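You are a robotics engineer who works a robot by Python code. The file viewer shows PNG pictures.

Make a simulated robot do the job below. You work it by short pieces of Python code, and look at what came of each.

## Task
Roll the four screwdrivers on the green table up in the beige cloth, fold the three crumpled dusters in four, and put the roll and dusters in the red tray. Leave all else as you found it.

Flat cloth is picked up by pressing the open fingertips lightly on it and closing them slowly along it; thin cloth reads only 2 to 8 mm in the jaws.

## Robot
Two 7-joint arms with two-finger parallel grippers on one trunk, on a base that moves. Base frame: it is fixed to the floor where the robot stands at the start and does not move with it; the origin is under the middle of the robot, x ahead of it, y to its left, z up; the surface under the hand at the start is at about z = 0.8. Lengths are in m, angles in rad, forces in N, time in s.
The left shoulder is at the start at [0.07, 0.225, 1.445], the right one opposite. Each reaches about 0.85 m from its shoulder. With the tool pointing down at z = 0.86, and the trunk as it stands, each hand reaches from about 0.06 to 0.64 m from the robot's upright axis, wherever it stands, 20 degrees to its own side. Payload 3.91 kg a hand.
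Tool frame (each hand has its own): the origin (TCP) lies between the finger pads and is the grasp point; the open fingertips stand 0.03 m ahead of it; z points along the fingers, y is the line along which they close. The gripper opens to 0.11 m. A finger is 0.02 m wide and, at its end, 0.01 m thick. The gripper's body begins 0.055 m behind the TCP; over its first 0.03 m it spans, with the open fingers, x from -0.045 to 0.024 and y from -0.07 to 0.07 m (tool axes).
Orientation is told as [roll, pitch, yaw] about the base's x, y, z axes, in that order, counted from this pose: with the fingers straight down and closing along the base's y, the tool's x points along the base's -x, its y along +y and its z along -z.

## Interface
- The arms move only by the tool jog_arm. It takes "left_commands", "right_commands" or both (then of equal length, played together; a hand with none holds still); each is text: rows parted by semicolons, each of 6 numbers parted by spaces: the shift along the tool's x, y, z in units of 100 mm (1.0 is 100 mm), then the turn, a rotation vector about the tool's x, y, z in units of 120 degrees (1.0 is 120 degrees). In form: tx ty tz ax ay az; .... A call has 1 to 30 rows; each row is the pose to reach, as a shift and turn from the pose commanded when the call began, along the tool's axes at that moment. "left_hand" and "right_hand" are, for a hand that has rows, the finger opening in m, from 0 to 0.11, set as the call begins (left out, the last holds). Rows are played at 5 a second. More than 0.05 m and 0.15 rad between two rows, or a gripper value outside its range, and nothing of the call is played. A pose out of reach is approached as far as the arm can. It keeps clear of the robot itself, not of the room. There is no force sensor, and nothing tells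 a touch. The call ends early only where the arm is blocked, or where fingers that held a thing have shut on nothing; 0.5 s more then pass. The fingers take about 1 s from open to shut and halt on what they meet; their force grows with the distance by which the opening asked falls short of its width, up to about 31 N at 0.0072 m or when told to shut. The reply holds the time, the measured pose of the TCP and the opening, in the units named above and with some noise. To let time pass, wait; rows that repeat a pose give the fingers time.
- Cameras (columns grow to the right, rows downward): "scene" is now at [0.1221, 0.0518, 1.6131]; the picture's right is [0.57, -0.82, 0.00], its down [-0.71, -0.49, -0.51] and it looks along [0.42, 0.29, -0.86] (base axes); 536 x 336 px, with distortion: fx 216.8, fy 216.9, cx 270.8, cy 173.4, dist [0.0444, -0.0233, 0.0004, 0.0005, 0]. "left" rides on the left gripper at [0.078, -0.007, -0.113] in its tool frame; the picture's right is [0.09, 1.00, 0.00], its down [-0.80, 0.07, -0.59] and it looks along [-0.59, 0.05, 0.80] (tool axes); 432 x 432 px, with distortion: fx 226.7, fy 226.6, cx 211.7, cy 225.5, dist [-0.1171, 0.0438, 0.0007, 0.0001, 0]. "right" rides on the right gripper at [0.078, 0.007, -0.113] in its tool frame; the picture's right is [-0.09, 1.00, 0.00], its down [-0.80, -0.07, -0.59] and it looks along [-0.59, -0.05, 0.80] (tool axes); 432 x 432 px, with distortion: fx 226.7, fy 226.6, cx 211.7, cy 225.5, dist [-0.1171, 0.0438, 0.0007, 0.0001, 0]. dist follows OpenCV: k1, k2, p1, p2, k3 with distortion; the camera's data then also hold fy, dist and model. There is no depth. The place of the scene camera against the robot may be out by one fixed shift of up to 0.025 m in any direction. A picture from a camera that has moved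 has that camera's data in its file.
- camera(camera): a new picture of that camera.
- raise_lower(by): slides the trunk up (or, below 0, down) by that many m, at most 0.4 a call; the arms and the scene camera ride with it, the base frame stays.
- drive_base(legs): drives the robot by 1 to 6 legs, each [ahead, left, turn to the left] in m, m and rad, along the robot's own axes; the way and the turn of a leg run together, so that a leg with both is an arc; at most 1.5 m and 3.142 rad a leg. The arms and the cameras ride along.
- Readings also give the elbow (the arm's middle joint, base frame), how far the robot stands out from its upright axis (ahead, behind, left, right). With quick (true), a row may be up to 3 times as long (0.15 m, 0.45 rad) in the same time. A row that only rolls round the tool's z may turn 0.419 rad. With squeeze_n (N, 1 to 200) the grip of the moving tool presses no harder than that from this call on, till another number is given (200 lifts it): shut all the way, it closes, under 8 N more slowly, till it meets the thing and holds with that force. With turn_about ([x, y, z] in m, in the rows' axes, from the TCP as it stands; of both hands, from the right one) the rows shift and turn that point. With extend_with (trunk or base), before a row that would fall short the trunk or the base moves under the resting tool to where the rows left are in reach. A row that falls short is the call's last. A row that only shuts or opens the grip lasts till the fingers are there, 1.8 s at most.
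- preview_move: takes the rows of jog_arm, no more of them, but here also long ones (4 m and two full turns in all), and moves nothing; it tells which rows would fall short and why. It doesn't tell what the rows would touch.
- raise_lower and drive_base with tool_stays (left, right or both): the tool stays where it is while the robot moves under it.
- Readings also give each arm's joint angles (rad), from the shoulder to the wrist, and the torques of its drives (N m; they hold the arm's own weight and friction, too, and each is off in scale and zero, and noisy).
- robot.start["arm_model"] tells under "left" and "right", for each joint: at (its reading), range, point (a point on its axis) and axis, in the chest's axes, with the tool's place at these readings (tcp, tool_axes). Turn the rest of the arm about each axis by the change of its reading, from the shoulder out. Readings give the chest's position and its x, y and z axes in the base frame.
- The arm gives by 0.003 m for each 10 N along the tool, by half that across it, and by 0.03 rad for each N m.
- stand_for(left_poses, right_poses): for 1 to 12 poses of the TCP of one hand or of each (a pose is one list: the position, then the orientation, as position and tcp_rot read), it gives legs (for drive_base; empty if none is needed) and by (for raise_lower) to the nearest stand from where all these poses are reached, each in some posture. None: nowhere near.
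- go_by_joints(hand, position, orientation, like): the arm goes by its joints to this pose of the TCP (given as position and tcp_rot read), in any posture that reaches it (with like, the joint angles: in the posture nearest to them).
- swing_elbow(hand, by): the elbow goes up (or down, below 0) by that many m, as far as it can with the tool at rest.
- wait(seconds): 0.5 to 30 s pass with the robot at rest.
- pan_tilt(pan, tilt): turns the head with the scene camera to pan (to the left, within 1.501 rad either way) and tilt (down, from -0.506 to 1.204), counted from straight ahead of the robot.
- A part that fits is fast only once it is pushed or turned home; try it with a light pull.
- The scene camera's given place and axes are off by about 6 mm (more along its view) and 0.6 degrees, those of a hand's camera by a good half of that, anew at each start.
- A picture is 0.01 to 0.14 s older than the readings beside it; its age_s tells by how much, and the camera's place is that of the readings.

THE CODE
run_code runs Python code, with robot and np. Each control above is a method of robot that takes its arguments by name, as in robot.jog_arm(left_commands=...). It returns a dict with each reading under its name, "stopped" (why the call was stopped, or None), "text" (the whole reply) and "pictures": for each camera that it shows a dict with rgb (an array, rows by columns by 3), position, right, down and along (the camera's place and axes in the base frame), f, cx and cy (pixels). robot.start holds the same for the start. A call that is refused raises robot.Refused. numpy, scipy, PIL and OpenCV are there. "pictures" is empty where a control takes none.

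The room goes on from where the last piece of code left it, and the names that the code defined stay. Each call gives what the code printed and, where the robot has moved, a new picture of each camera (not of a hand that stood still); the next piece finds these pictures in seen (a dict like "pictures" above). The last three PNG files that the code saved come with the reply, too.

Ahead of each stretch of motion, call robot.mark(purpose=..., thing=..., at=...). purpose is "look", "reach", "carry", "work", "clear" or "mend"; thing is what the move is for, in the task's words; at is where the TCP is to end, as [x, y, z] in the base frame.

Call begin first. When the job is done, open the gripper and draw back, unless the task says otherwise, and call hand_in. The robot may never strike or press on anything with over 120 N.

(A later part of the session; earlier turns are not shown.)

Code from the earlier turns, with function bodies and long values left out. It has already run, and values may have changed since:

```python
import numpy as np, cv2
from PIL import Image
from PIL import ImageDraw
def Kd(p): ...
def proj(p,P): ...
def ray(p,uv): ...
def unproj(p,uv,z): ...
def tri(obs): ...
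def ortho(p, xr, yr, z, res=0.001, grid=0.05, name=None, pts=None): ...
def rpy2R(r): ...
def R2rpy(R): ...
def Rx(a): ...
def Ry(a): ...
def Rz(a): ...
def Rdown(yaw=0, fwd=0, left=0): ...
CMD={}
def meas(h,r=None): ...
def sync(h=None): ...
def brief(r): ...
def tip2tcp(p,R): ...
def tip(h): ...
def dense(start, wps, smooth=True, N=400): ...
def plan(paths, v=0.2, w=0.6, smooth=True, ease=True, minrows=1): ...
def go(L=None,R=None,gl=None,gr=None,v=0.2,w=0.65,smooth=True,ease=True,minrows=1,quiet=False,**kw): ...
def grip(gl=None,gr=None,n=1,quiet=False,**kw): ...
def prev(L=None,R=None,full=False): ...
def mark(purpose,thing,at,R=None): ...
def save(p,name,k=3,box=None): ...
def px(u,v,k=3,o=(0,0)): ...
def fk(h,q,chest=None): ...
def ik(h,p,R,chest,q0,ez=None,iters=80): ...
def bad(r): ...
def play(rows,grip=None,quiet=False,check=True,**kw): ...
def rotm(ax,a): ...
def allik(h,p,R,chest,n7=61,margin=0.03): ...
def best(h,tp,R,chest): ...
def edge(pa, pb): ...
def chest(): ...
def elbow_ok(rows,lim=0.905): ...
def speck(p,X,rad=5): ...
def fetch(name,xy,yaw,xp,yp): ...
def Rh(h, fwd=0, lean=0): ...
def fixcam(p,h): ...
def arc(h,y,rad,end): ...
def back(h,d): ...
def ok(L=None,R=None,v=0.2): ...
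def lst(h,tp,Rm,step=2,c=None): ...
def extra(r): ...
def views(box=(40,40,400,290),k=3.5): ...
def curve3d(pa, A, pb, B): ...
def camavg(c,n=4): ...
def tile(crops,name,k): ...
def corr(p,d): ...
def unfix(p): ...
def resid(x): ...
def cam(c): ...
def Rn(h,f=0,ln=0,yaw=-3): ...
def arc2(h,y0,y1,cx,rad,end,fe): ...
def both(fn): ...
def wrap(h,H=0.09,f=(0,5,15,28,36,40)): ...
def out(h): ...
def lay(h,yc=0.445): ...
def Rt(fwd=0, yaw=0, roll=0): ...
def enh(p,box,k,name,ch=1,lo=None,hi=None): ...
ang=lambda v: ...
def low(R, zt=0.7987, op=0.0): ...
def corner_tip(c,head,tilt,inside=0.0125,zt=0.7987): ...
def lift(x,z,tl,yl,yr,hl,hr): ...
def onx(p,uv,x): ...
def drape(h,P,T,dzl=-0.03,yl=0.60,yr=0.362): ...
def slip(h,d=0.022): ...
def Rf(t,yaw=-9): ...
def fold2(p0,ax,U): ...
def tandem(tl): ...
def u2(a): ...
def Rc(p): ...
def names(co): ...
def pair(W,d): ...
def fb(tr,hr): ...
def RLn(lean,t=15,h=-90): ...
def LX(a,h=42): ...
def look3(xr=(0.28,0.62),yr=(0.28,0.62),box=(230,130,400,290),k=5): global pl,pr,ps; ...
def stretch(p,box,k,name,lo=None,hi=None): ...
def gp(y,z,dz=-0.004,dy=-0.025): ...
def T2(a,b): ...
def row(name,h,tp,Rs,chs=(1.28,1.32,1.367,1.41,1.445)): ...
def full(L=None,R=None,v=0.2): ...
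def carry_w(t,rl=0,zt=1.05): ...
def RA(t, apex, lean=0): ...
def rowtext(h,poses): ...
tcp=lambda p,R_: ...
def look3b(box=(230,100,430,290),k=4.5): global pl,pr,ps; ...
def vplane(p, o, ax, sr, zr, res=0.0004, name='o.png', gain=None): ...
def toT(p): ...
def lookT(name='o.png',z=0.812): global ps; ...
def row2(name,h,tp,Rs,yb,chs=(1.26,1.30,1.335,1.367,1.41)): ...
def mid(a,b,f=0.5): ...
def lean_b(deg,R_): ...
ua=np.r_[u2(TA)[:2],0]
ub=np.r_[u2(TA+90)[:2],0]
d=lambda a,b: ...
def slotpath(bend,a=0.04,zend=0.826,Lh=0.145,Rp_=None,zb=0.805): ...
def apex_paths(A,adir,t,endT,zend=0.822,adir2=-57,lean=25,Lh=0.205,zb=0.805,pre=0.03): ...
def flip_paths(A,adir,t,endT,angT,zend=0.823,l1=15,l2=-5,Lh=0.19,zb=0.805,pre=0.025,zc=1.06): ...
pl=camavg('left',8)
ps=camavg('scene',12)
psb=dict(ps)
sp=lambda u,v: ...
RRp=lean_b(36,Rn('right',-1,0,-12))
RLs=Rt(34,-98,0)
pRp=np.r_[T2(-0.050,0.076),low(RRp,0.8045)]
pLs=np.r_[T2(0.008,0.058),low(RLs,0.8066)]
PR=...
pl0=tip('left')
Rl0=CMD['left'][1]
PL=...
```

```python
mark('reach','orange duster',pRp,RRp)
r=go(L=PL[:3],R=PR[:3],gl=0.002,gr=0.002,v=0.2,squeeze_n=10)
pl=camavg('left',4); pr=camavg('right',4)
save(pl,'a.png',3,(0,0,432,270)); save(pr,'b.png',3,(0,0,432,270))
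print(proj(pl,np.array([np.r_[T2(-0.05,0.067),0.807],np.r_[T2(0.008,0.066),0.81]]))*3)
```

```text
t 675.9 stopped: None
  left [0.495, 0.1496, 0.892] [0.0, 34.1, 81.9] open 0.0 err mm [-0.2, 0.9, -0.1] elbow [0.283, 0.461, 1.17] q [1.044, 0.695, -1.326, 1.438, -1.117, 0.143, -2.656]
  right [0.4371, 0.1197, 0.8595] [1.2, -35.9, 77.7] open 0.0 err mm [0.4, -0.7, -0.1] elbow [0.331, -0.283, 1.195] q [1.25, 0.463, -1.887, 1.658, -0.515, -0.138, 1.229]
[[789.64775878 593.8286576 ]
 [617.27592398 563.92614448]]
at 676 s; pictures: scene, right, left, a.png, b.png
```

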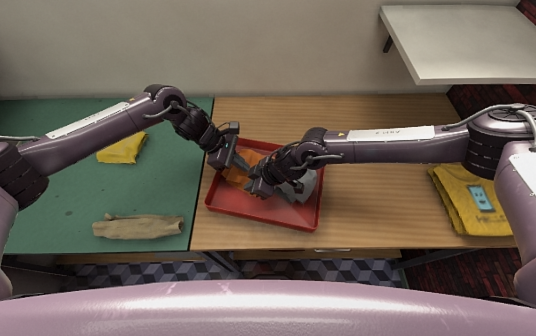

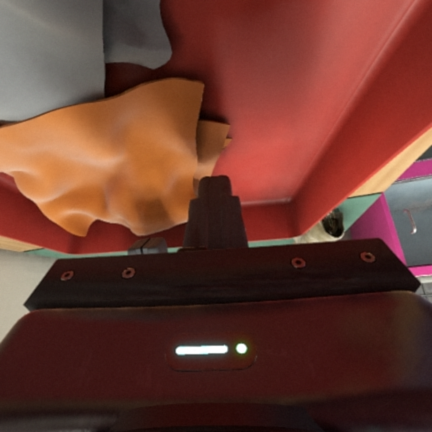

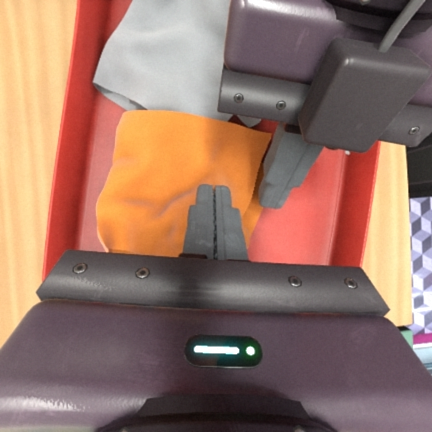

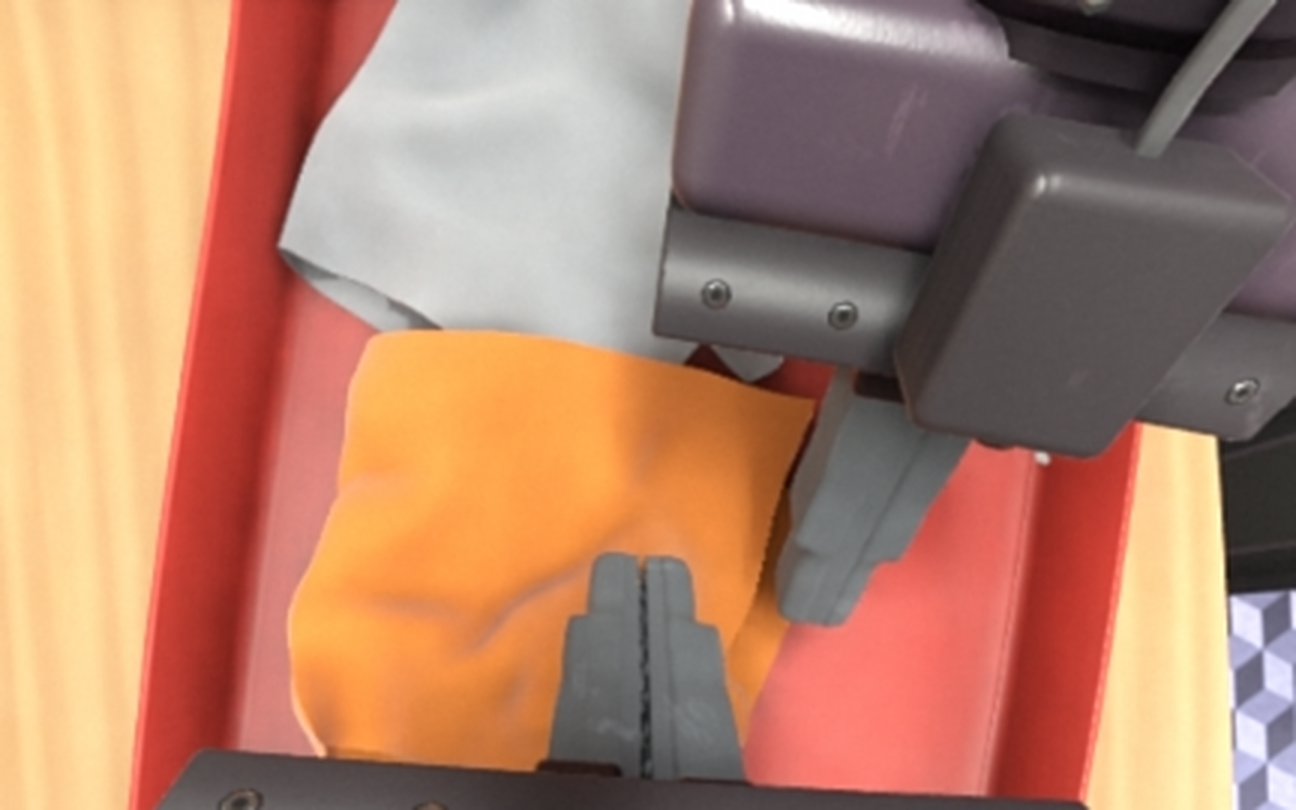

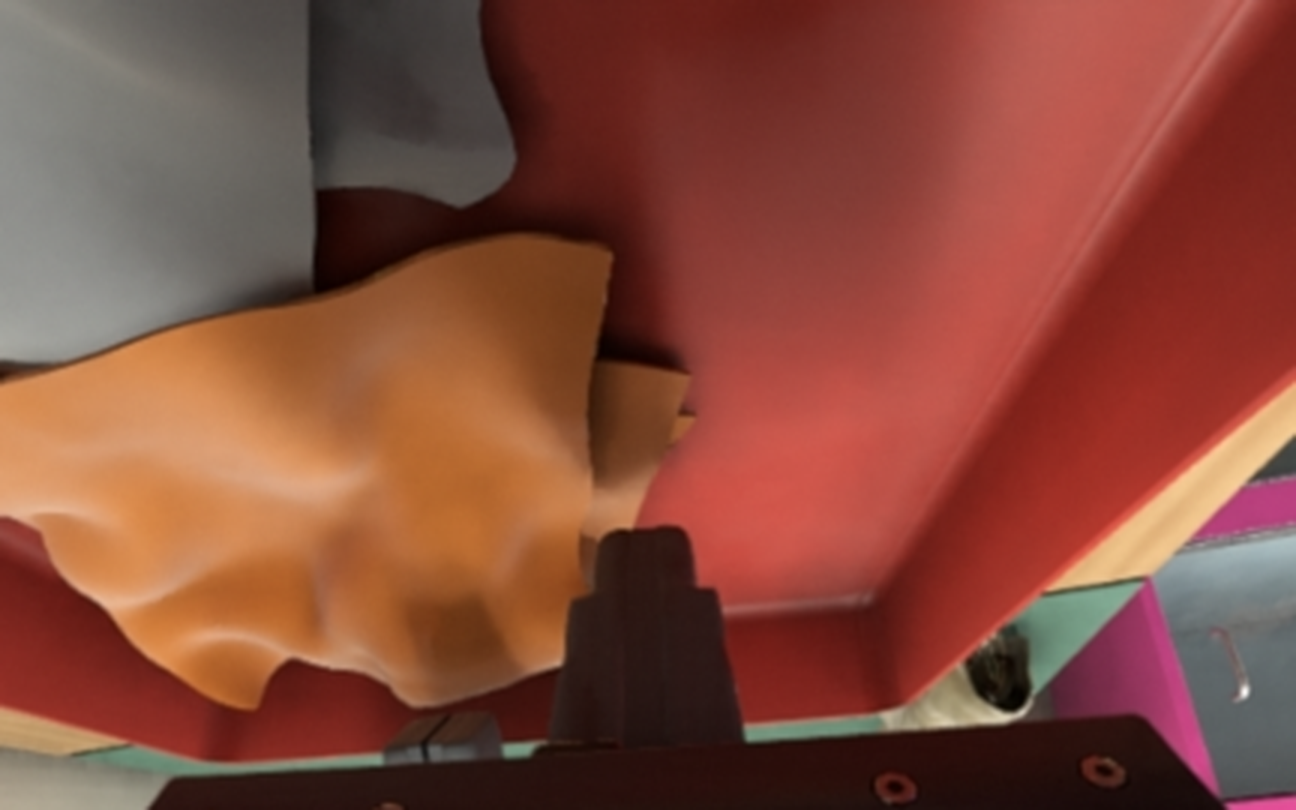

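```python
pRp=np.r_[T2(-0.048,0.074),low(RRp,0.8050)]
RLs=Rt(33,-100,0); pLs=np.r_[T2(0.006,0.058),low(RLs,0.8066)]
PL=[(pLs+[0,0.008,0.028],RLs),(pLs,RLs)]; PR=[(pRp+[0,0,0.004],RRp),(pRp,RRp)]
print(full(PL,PR))
mark('reach','orange duster',pLs,RLs)
r=go(L=PL,R=PR,v=0.07)
pl=camavg('left',3); pr=camavg('right',3)
save(pl,'a.png',3,(0,0,432,270)); save(pr,'b.png',3,(0,0,432,270))
```

```text
OK
t 677.4 stopped: None
  left [0.4935, 0.1292, 0.838] [-0.3, 33.2, 79.7] open 0.0 err mm [-0.3, 0.6, 0.8] elbow [0.293, 0.431, 1.15] q [1.002, 0.579, -1.398, 1.286, -1.04, 0.127, -2.749]
  right [0.4387, 0.1212, 0.8373] [1.1, -36.1, 77.9] open 0.0 err mm [0.4, -0.8, 2.2] elbow [0.329, -0.276, 1.182] q [1.204, 0.436, -1.899, 1.592, -0.476, -0.127, 1.183]
at 677 s; pictures: scene, right, left, a.png, b.png
```

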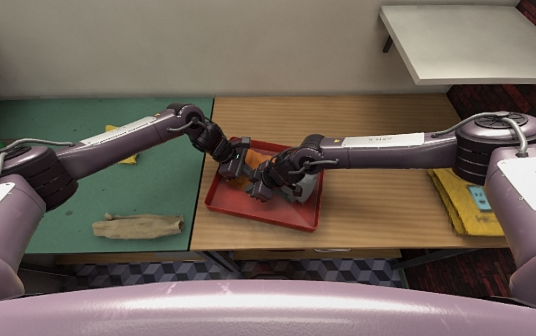

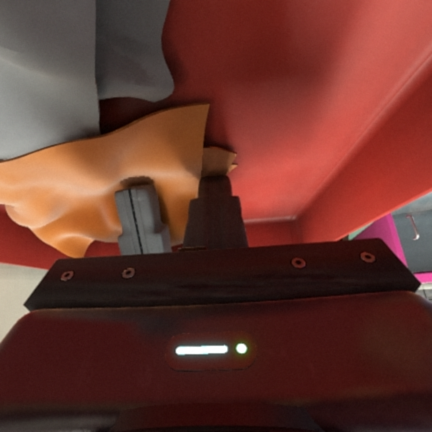

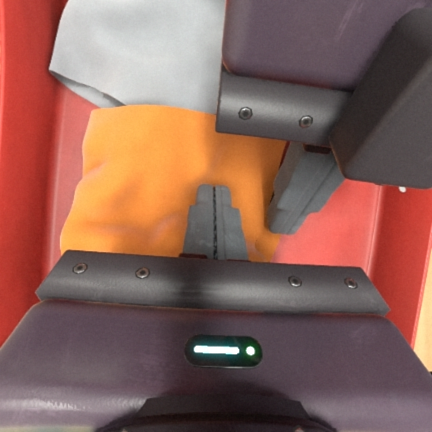

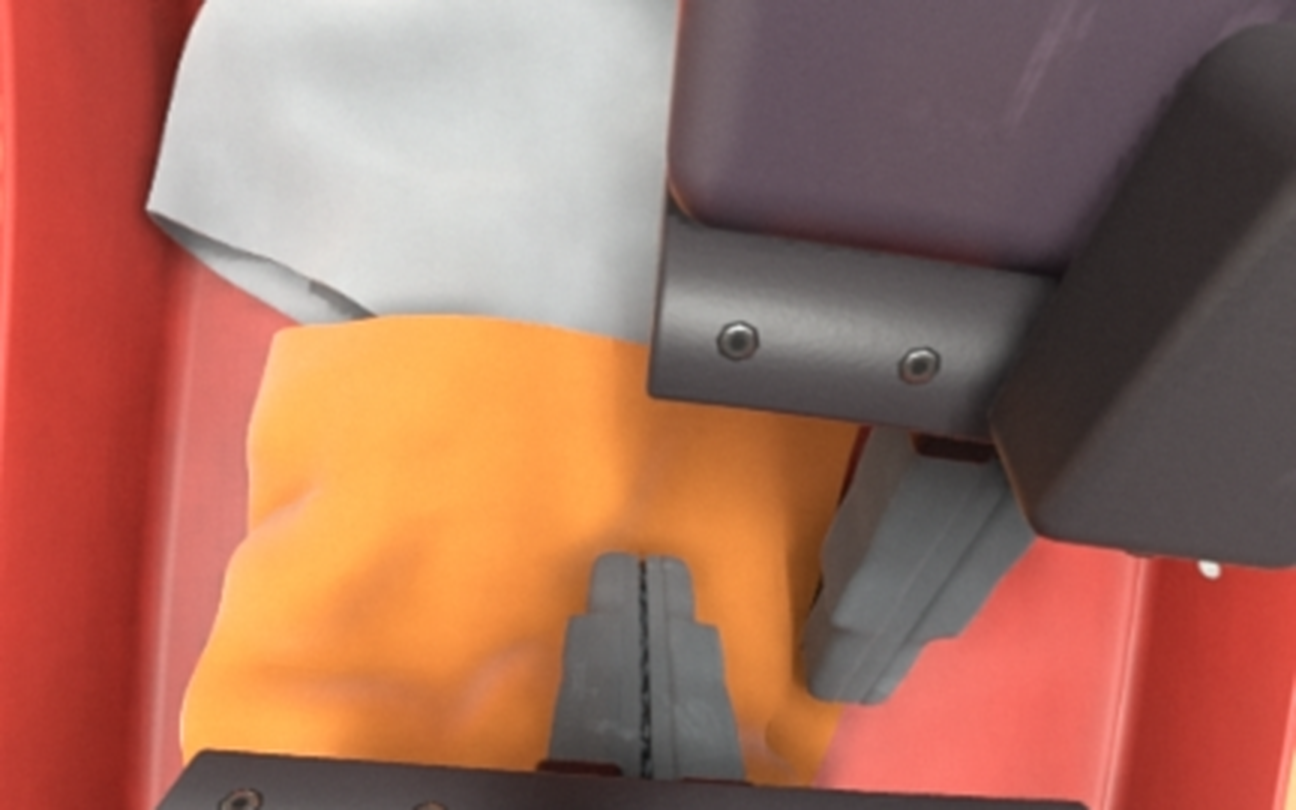

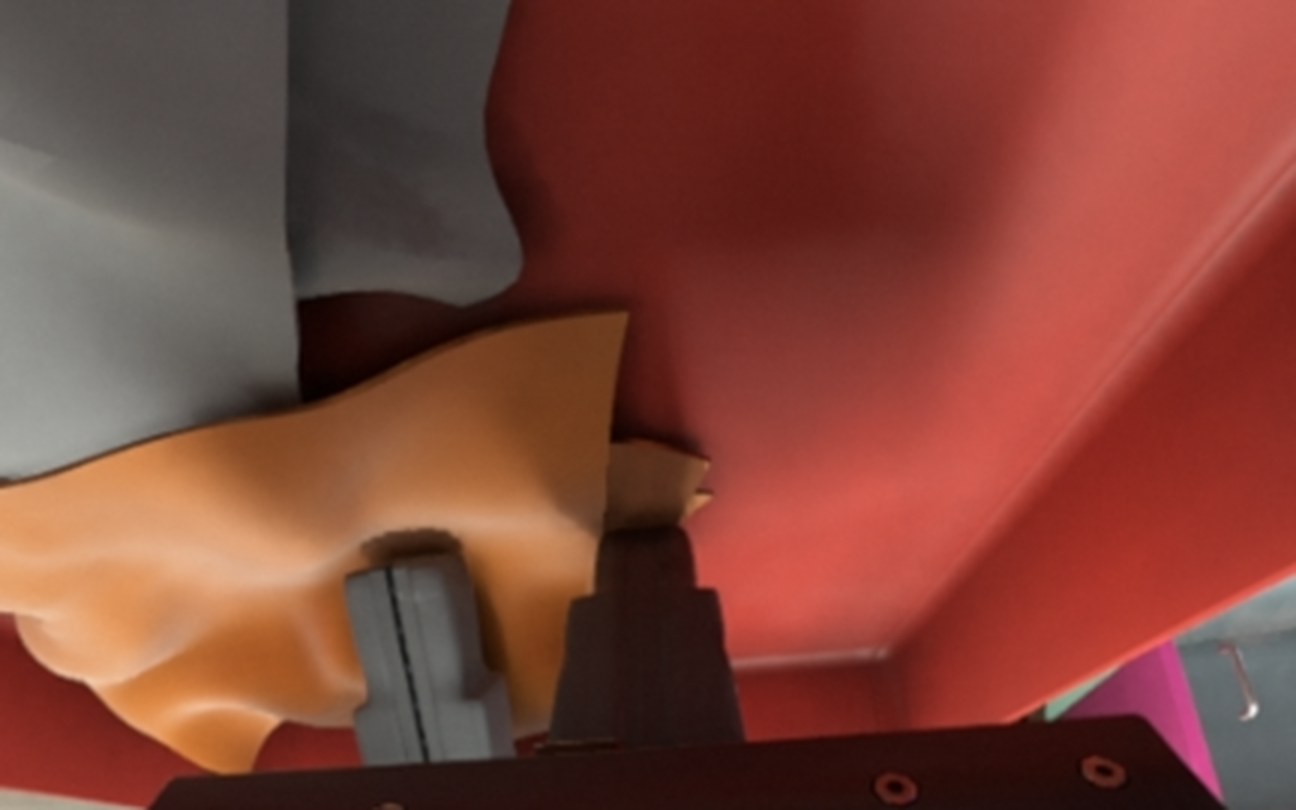

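```python
R2=Rt(27,-100,0)
W=[(np.r_[T2(0.006,0.063),low(RLs,0.8057)],RLs),(np.r_[T2(0.007,0.090),low(R2,0.8057)],R2)]
print(full(W,None))
mark('work','orange duster',W[-1][0],R2)
r=go(L=W,v=0.045)
pl=camavg('left',3); pr=camavg('right',3)
save(pl,'a.png',3,(0,0,432,270)); save(pr,'b.png',3,(0,0,432,270))
```

```text
OK
t 678.7 stopped: None
  left [0.5007, 0.1552, 0.8383] [-0.1, 27.8, 79.8] open 0.0 err mm [-0.2, -1.8, 1.3] elbow [0.296, 0.436, 1.16] q [1.044, 0.599, -1.426, 1.288, -1.084, 0.079, -2.744]
  right [0.4391, 0.121, 0.8368] [1.1, -36.1, 77.8] open 0.0 err mm [0.8, -1.0, 1.7] elbow [0.329, -0.276, 1.181] q [1.204, 0.435, -1.899, 1.588, -0.475, -0.126, 1.183]
at 679 s; pictures: scene, left, a.png, b.png
```

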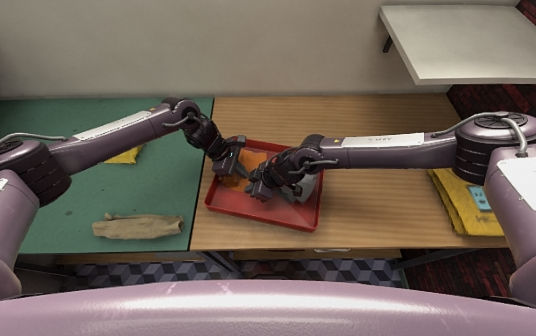

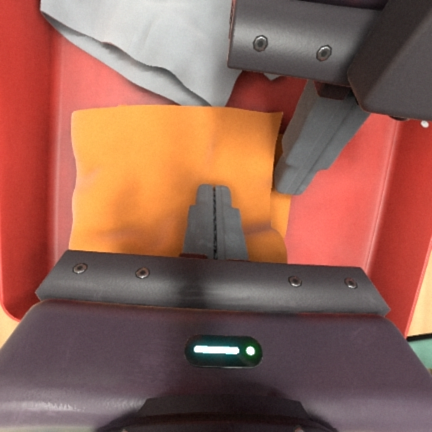

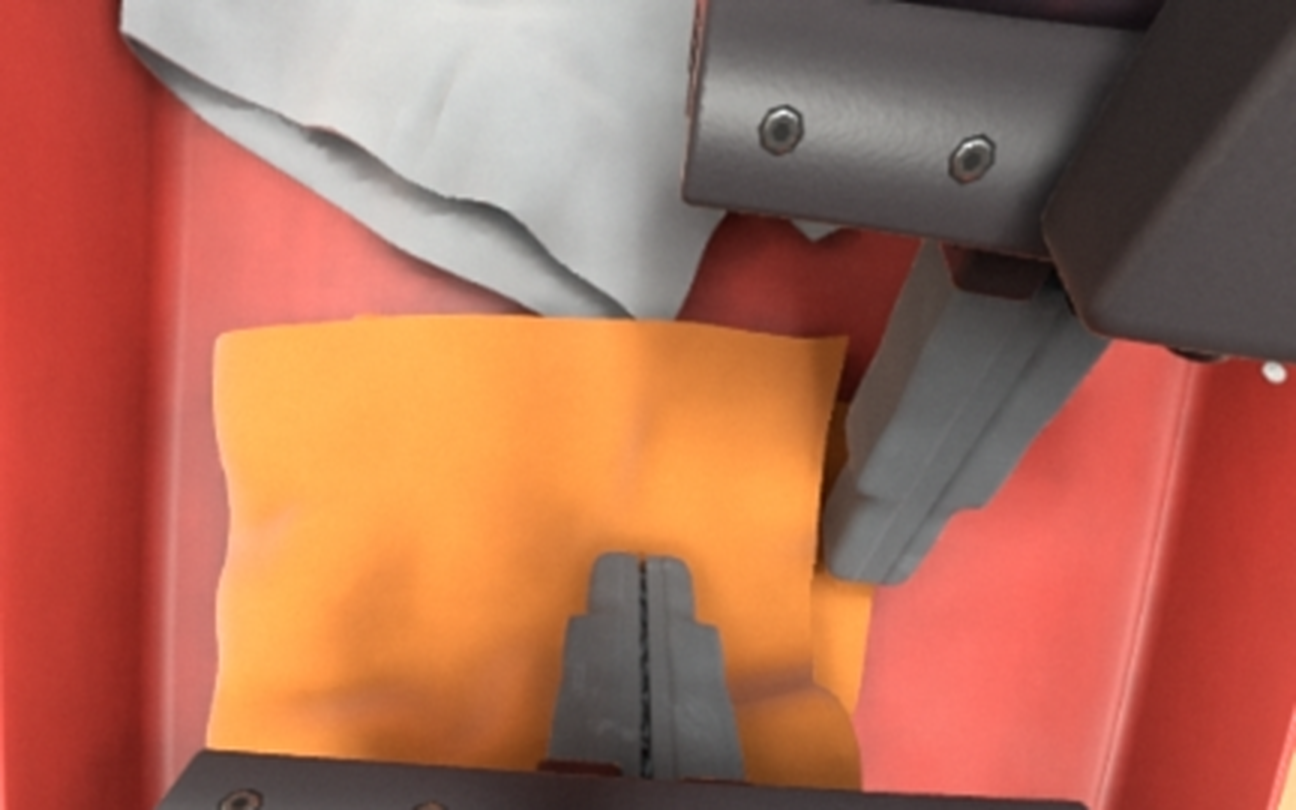

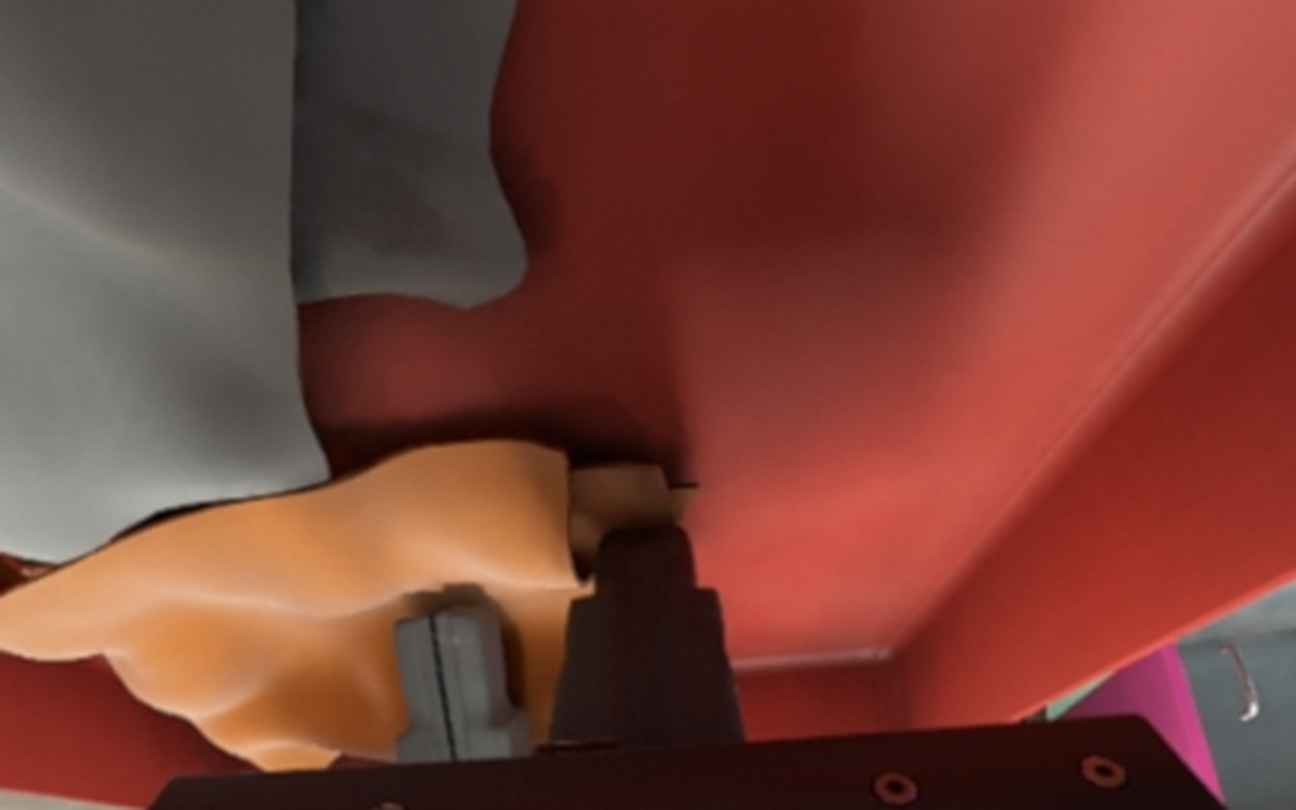

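```python
pL=tip('left'); pR=tip('right')
PL=[(pL+[0,0.002,0.02],R2),(pL+[0,0.012,0.06],R2),(np.r_[T2(0.02,0.135),0.905],Rt(28,-92,0))]
PR=[(pR+[0,0,0.001],RRp),(pR+[-0.002,-0.008,0.03],RRp),(np.r_[T2(-0.06,0.01),0.885],lean_b(25,Rn('right',-1,0,-12)))]
print(full(PL,PR))
mark('clear','orange duster',PL[-1][0],PL[-1][1])
r=go(L=PL,R=PR,v=0.12)
pl=camavg('left',5); pr=camavg('right',5); ps=camavg('scene',6)
save(pl,'a.png',3,(0,0,432,270)); save(pr,'b.png',3,(0,0,432,270)); save(ps,'s.png',6,(190,120,350,245))
```

```text
OK
t 681.2 stopped: None
  left [0.5209, 0.199, 0.9302] [-0.1, 28.3, 87.8] open 0.0 err mm [-0.2, 0.0, -1.3] elbow [0.281, 0.478, 1.197] q [1.141, 0.77, -1.311, 1.464, -1.21, 0.112, -2.564]
  right [0.4147, 0.066, 0.9118] [1.1, -25.0, 77.8] open 0.0 err mm [0.4, -0.7, -0.4] elbow [0.33, -0.31, 1.243] q [1.421, 0.562, -1.859, 1.878, -0.812, -0.169, 1.417]
at 681 s; pictures: scene, right, left, a.png, b.png, s.png
```

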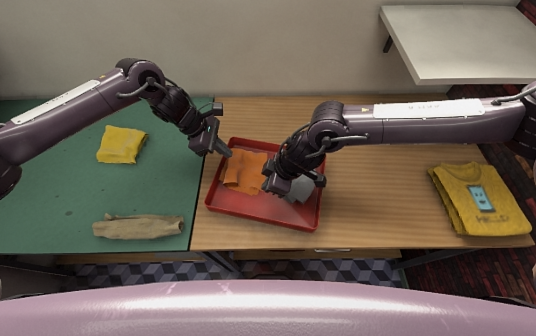

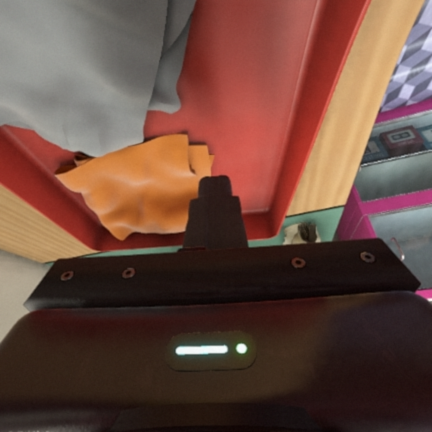

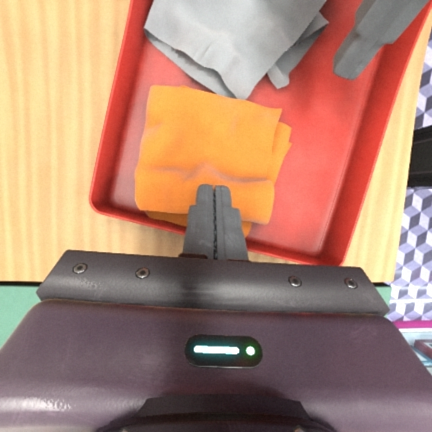

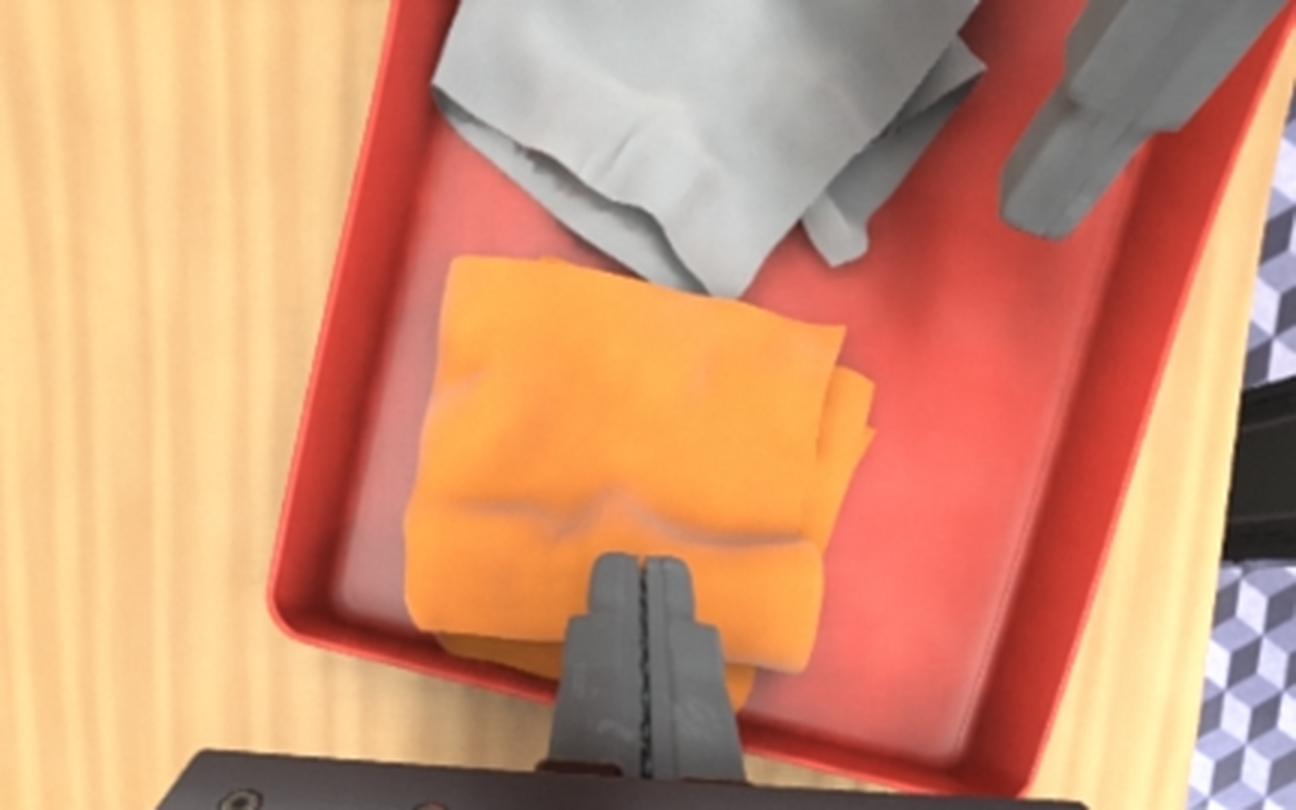

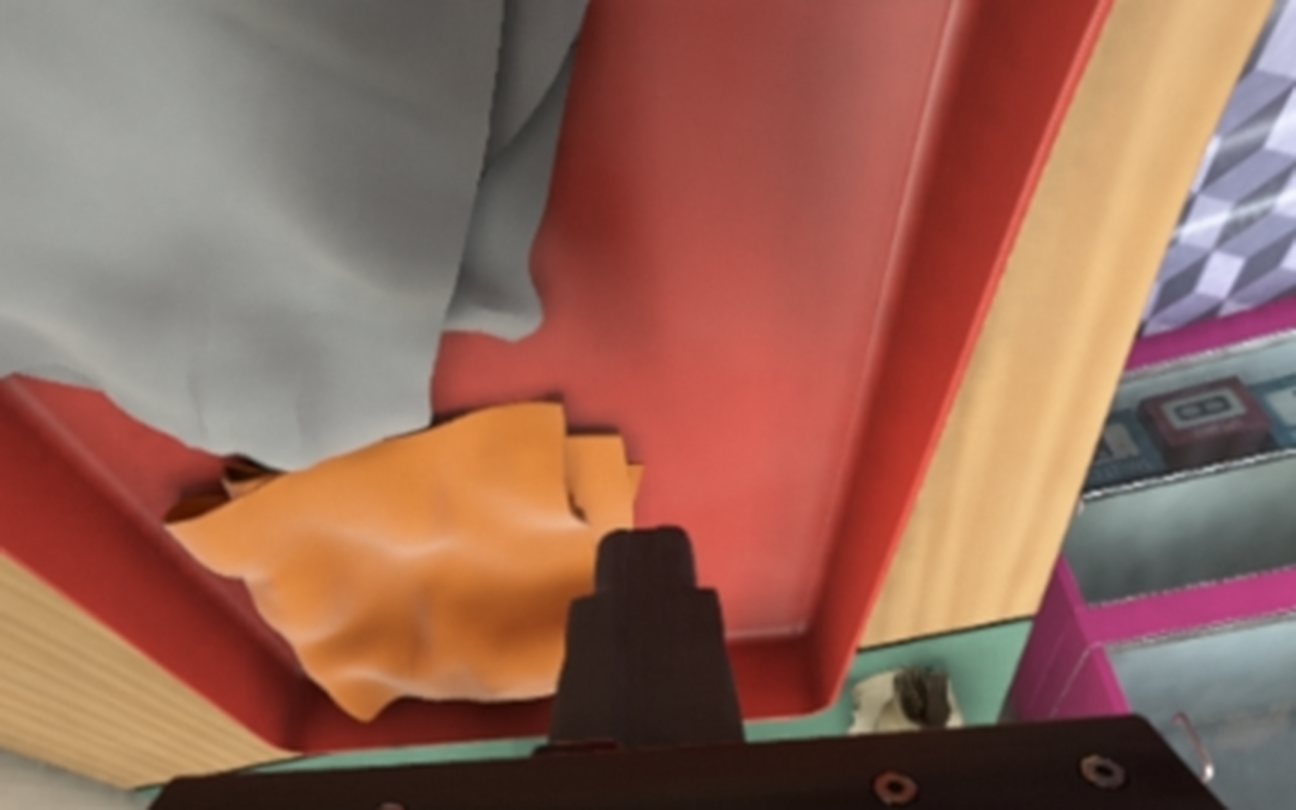

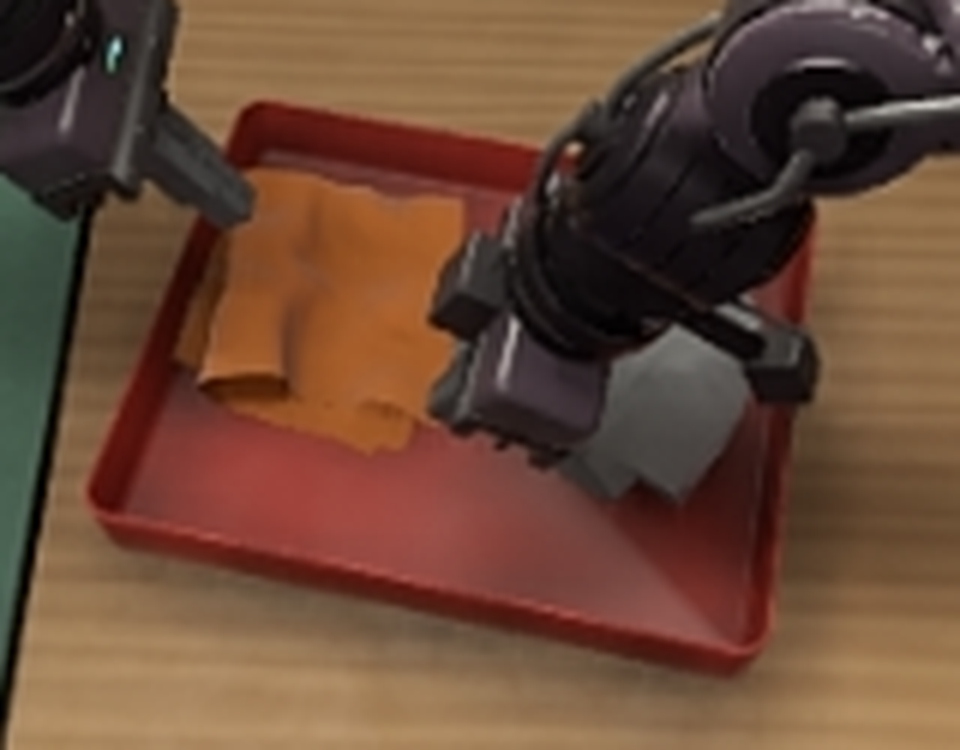

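```python
G={}
for nm,a,b in [('o1',(845,326),(562,404)),('oA',(874,384),(622,437)),('oB',(876,432),(644,465)),('ospine',(454,258),(166,524)),('g2',(833,267),(514,341))]:
    X,e=tri([(pl,px(*a)),(pr,px(*b))]); G[nm]=X; print(nm,np.round(X,4),toT(X),e)
print(d('o1','oB'),d('o1','oA'))
stretch(pl,(190,20,320,150),7,'a.png',90,255)
```

```text
o1 [0.4416 0.0846 0.8102] [-0.036  0.02 ] [np.float64(0.001), np.float64(0.001)]
oA [0.4287 0.1044 0.8085] [-0.053  0.037] [np.float64(0.0008), np.float64(0.0008)]
oB [0.4258 0.1215 0.8054] [-0.06   0.053] [np.float64(0.0006), np.float64(0.0006)]
ospine [0.583  0.0739 0.8214] [0.104 0.039] [np.float64(0.0018), np.float64(0.0018)]
g2 [0.4467 0.062  0.8076] [-0.027 -0.001] [np.float64(0.0007), np.float64(0.0007)]
0.04 0.024
at 681 s; pictures: a.png
```

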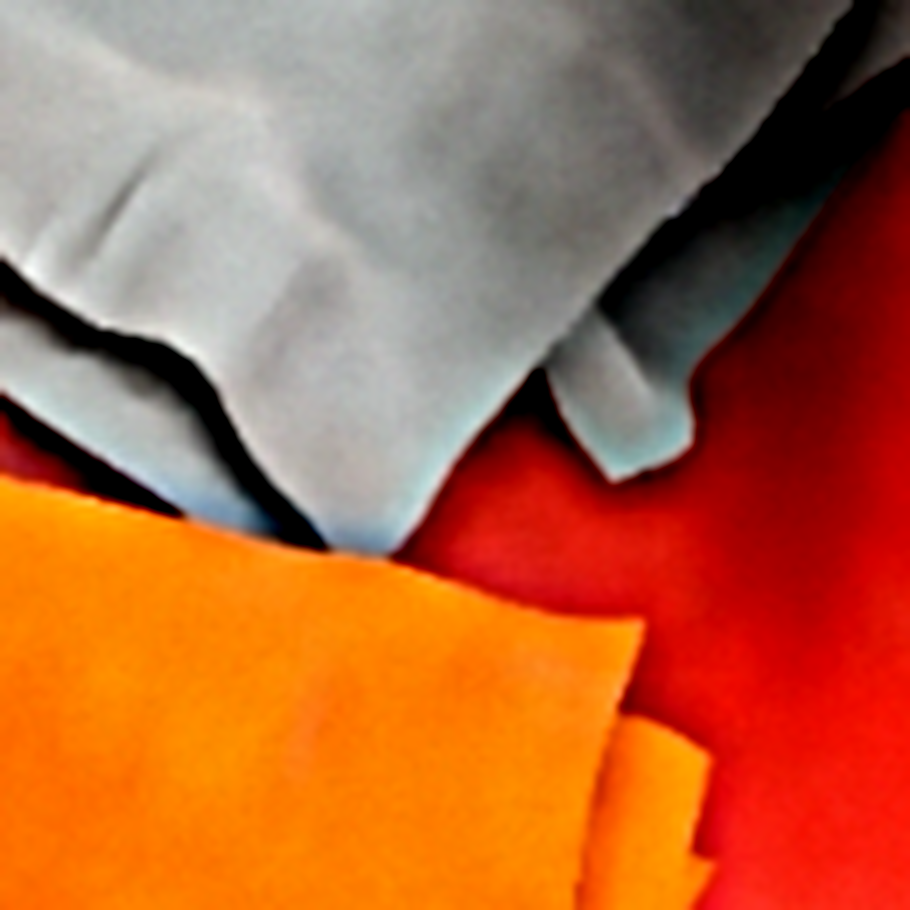

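```python
RRg=lean_b(25,Rn('right',-1,0,-12)); RLg=Rt(35,-108,0)
pRg=np.r_[T2(-0.037,-0.020),low(RRg,0.8035)]
pLg=np.r_[T2(0.026,0.002),low(RLg,0.8048)]
PL=[(pLg+[0,0.035,0.06],RLg),(pLg+[0,0.008,0.025],RLg),(pLg,RLg)]
PR=[(pRg+[-0.004,0,0.04],RRg),(pRg+[-0.002,0,0.008],RRg),(pRg,RRg)]
print(full(PL,PR))
print(proj(pl,np.array([np.r_[T2(-0.037,-0.029),0.807],np.r_[T2(0.026,0.011),0.808]]))*3)
pts=proj(pl,np.array([np.r_[T2(a,b),0.807] for a,b in [(-0.048,-0.029),(-0.026,-0.029),(0.015,0.012),(0.037,0.010)]]))*3
im=Image.fromarray(pl['rgb']).resize((1296,1296),Image.LANCZOS); dr=ImageDraw.Draw(im)
dr.line([tuple(pts[0]),tuple(pts[1])],fill=(0,0,255),width=3); dr.line([tuple(pts[2]),tuple(pts[3])],fill=(0,0,255),width=3); im.crop((400,0,1100,450)).resize((1400,900)).save('a.png')
```

```text
OK
[[877.39494296 202.56239085]
 [690.44084428 256.390055  ]]
at 681 s; pictures: scene, a.png
```

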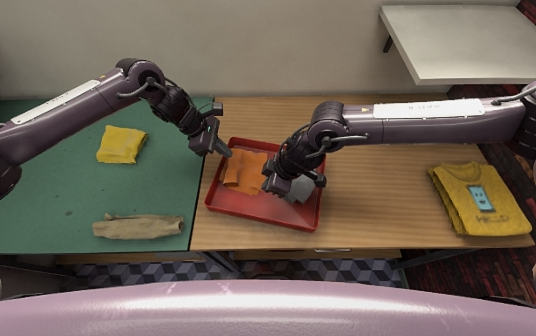

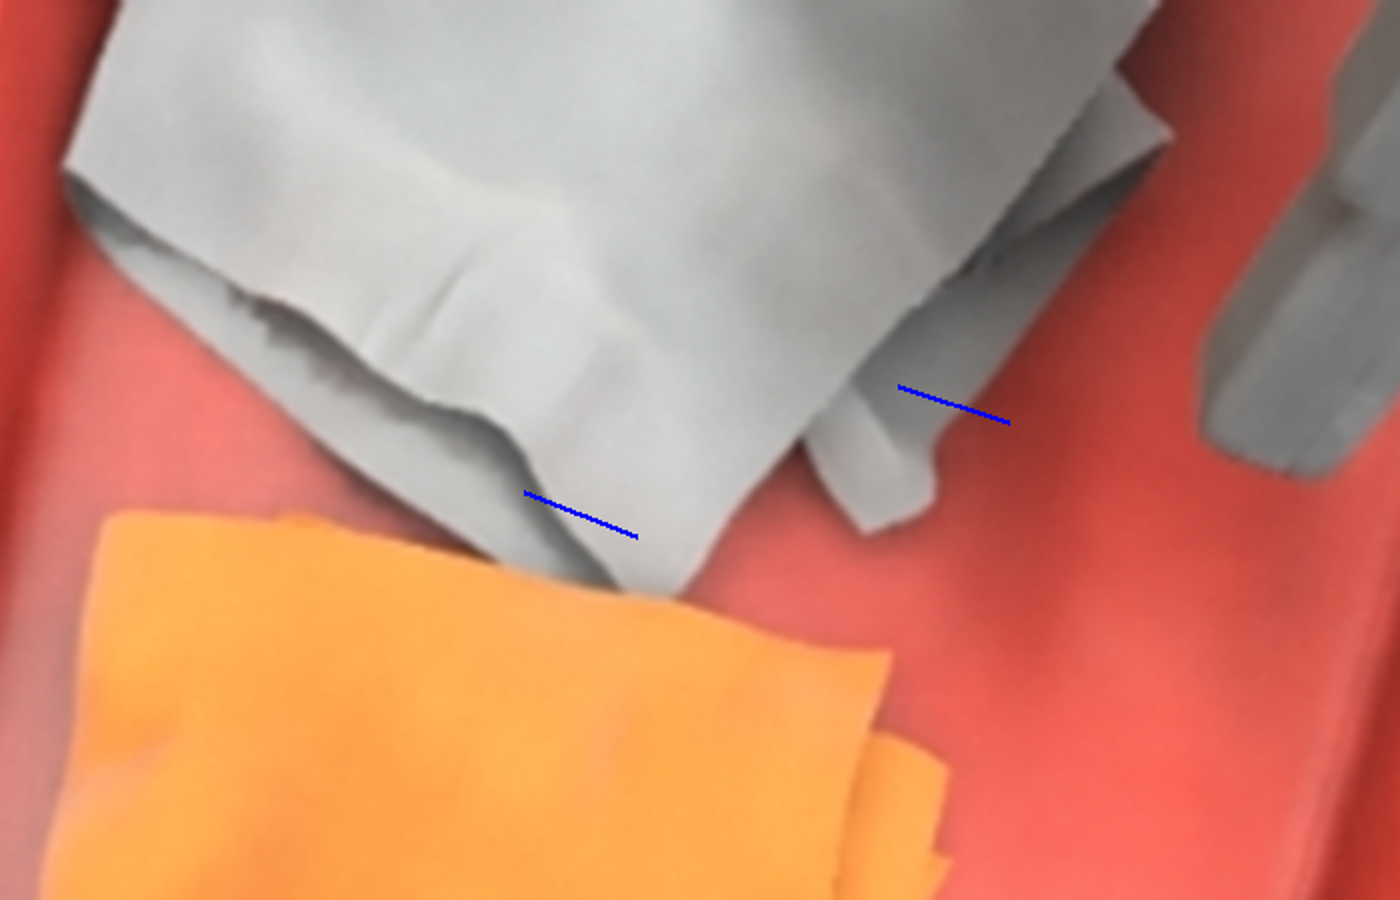

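```python
mark('reach','grey duster',pLg,RLg)
r=go(L=PL,R=PR,v=0.12)
pl=camavg('left',3); pr=camavg('right',3)
save(pl,'a.png',3,(0,0,432,270)); save(pr,'b.png',3,(0,0,432,270))
```

```text
t 683.4 stopped: None
  left [0.5037, 0.0683, 0.8373] [-0.2, 35.3, 72.0] open 0.0 err mm [-0.5, -1.6, 2.2] elbow [0.324, 0.369, 1.152] q [1.07, 0.356, -1.468, 1.056, -1.073, 0.227, -2.85]
  right [0.4303, 0.0316, 0.8368] [0.9, -25.2, 77.8] open 0.0 err mm [-0.2, -1.0, 1.9] elbow [0.319, -0.316, 1.211] q [1.295, 0.585, -1.944, 1.707, -0.651, -0.143, 1.206]
at 683 s; pictures: scene, right, left, a.png, b.png
```

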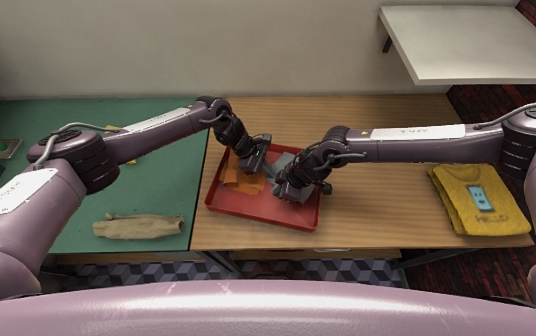

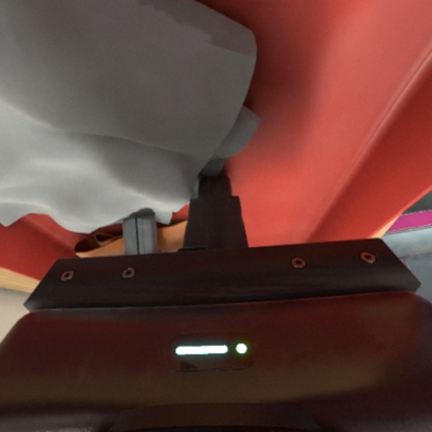

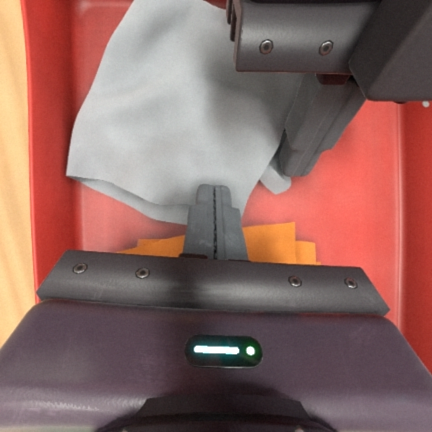

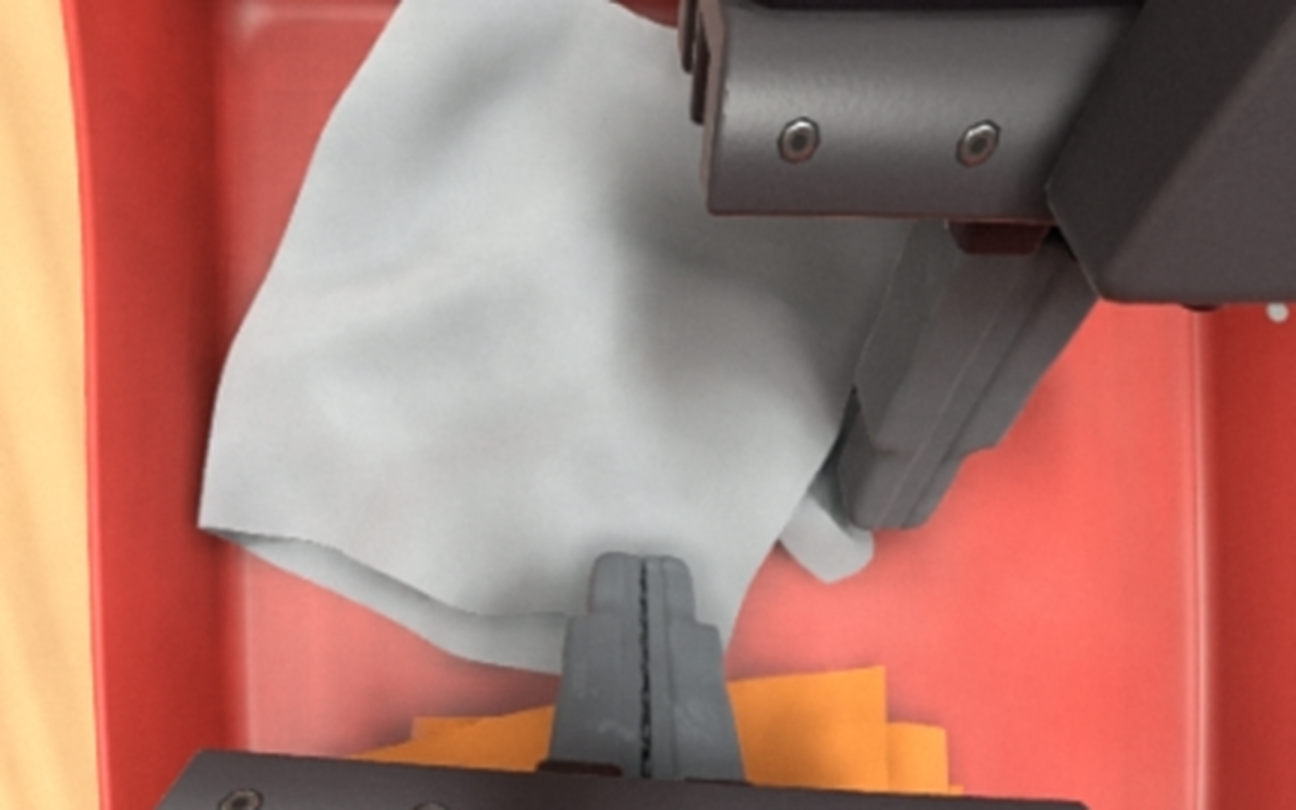

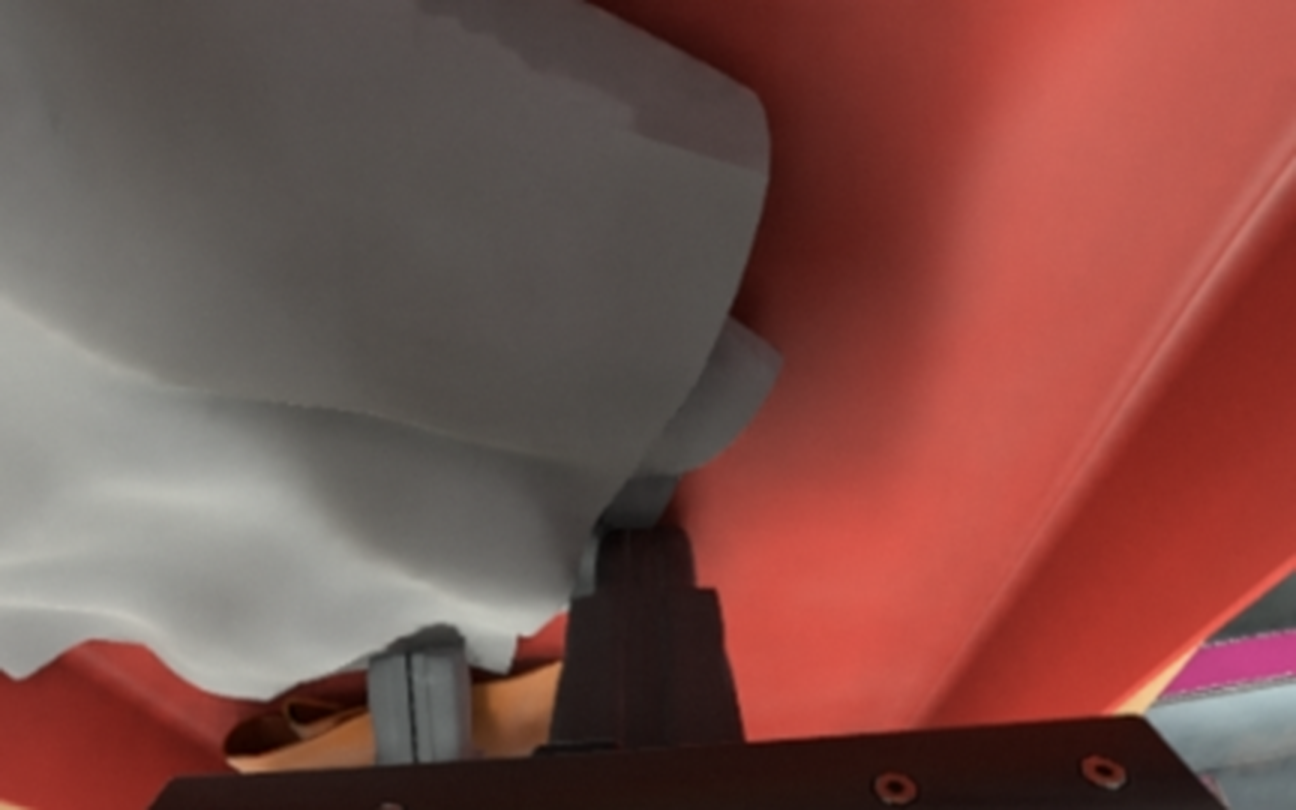

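```python
W=[(pLg-0.011*ua-0.020*ub+[0,0,0.0005],RLg)]
print(full(W,None))
mark('work','grey duster',W[-1][0],RLg)
r=go(L=W,v=0.035)
pl=camavg('left',3); pr=camavg('right',3)
save(pl,'a.png',3,(0,0,432,270)); save(pr,'b.png',3,(0,0,432,270))
```

```text
OK
t 684.6 stopped: None
  left [0.4902, 0.0513, 0.8374] [-0.4, 35.2, 72.0] open 0.0 err mm [1.0, -1.3, 1.8] elbow [0.324, 0.371, 1.153] q [1.077, 0.361, -1.51, 1.134, -1.023, 0.208, -2.773]
  right [0.4306, 0.0316, 0.8368] [1.0, -25.2, 77.8] open 0.0 err mm [0.1, -1.0, 1.9] elbow [0.319, -0.316, 1.211] q [1.297, 0.585, -1.943, 1.707, -0.654, -0.141, 1.206]
at 685 s; pictures: scene, left, a.png, b.png
```

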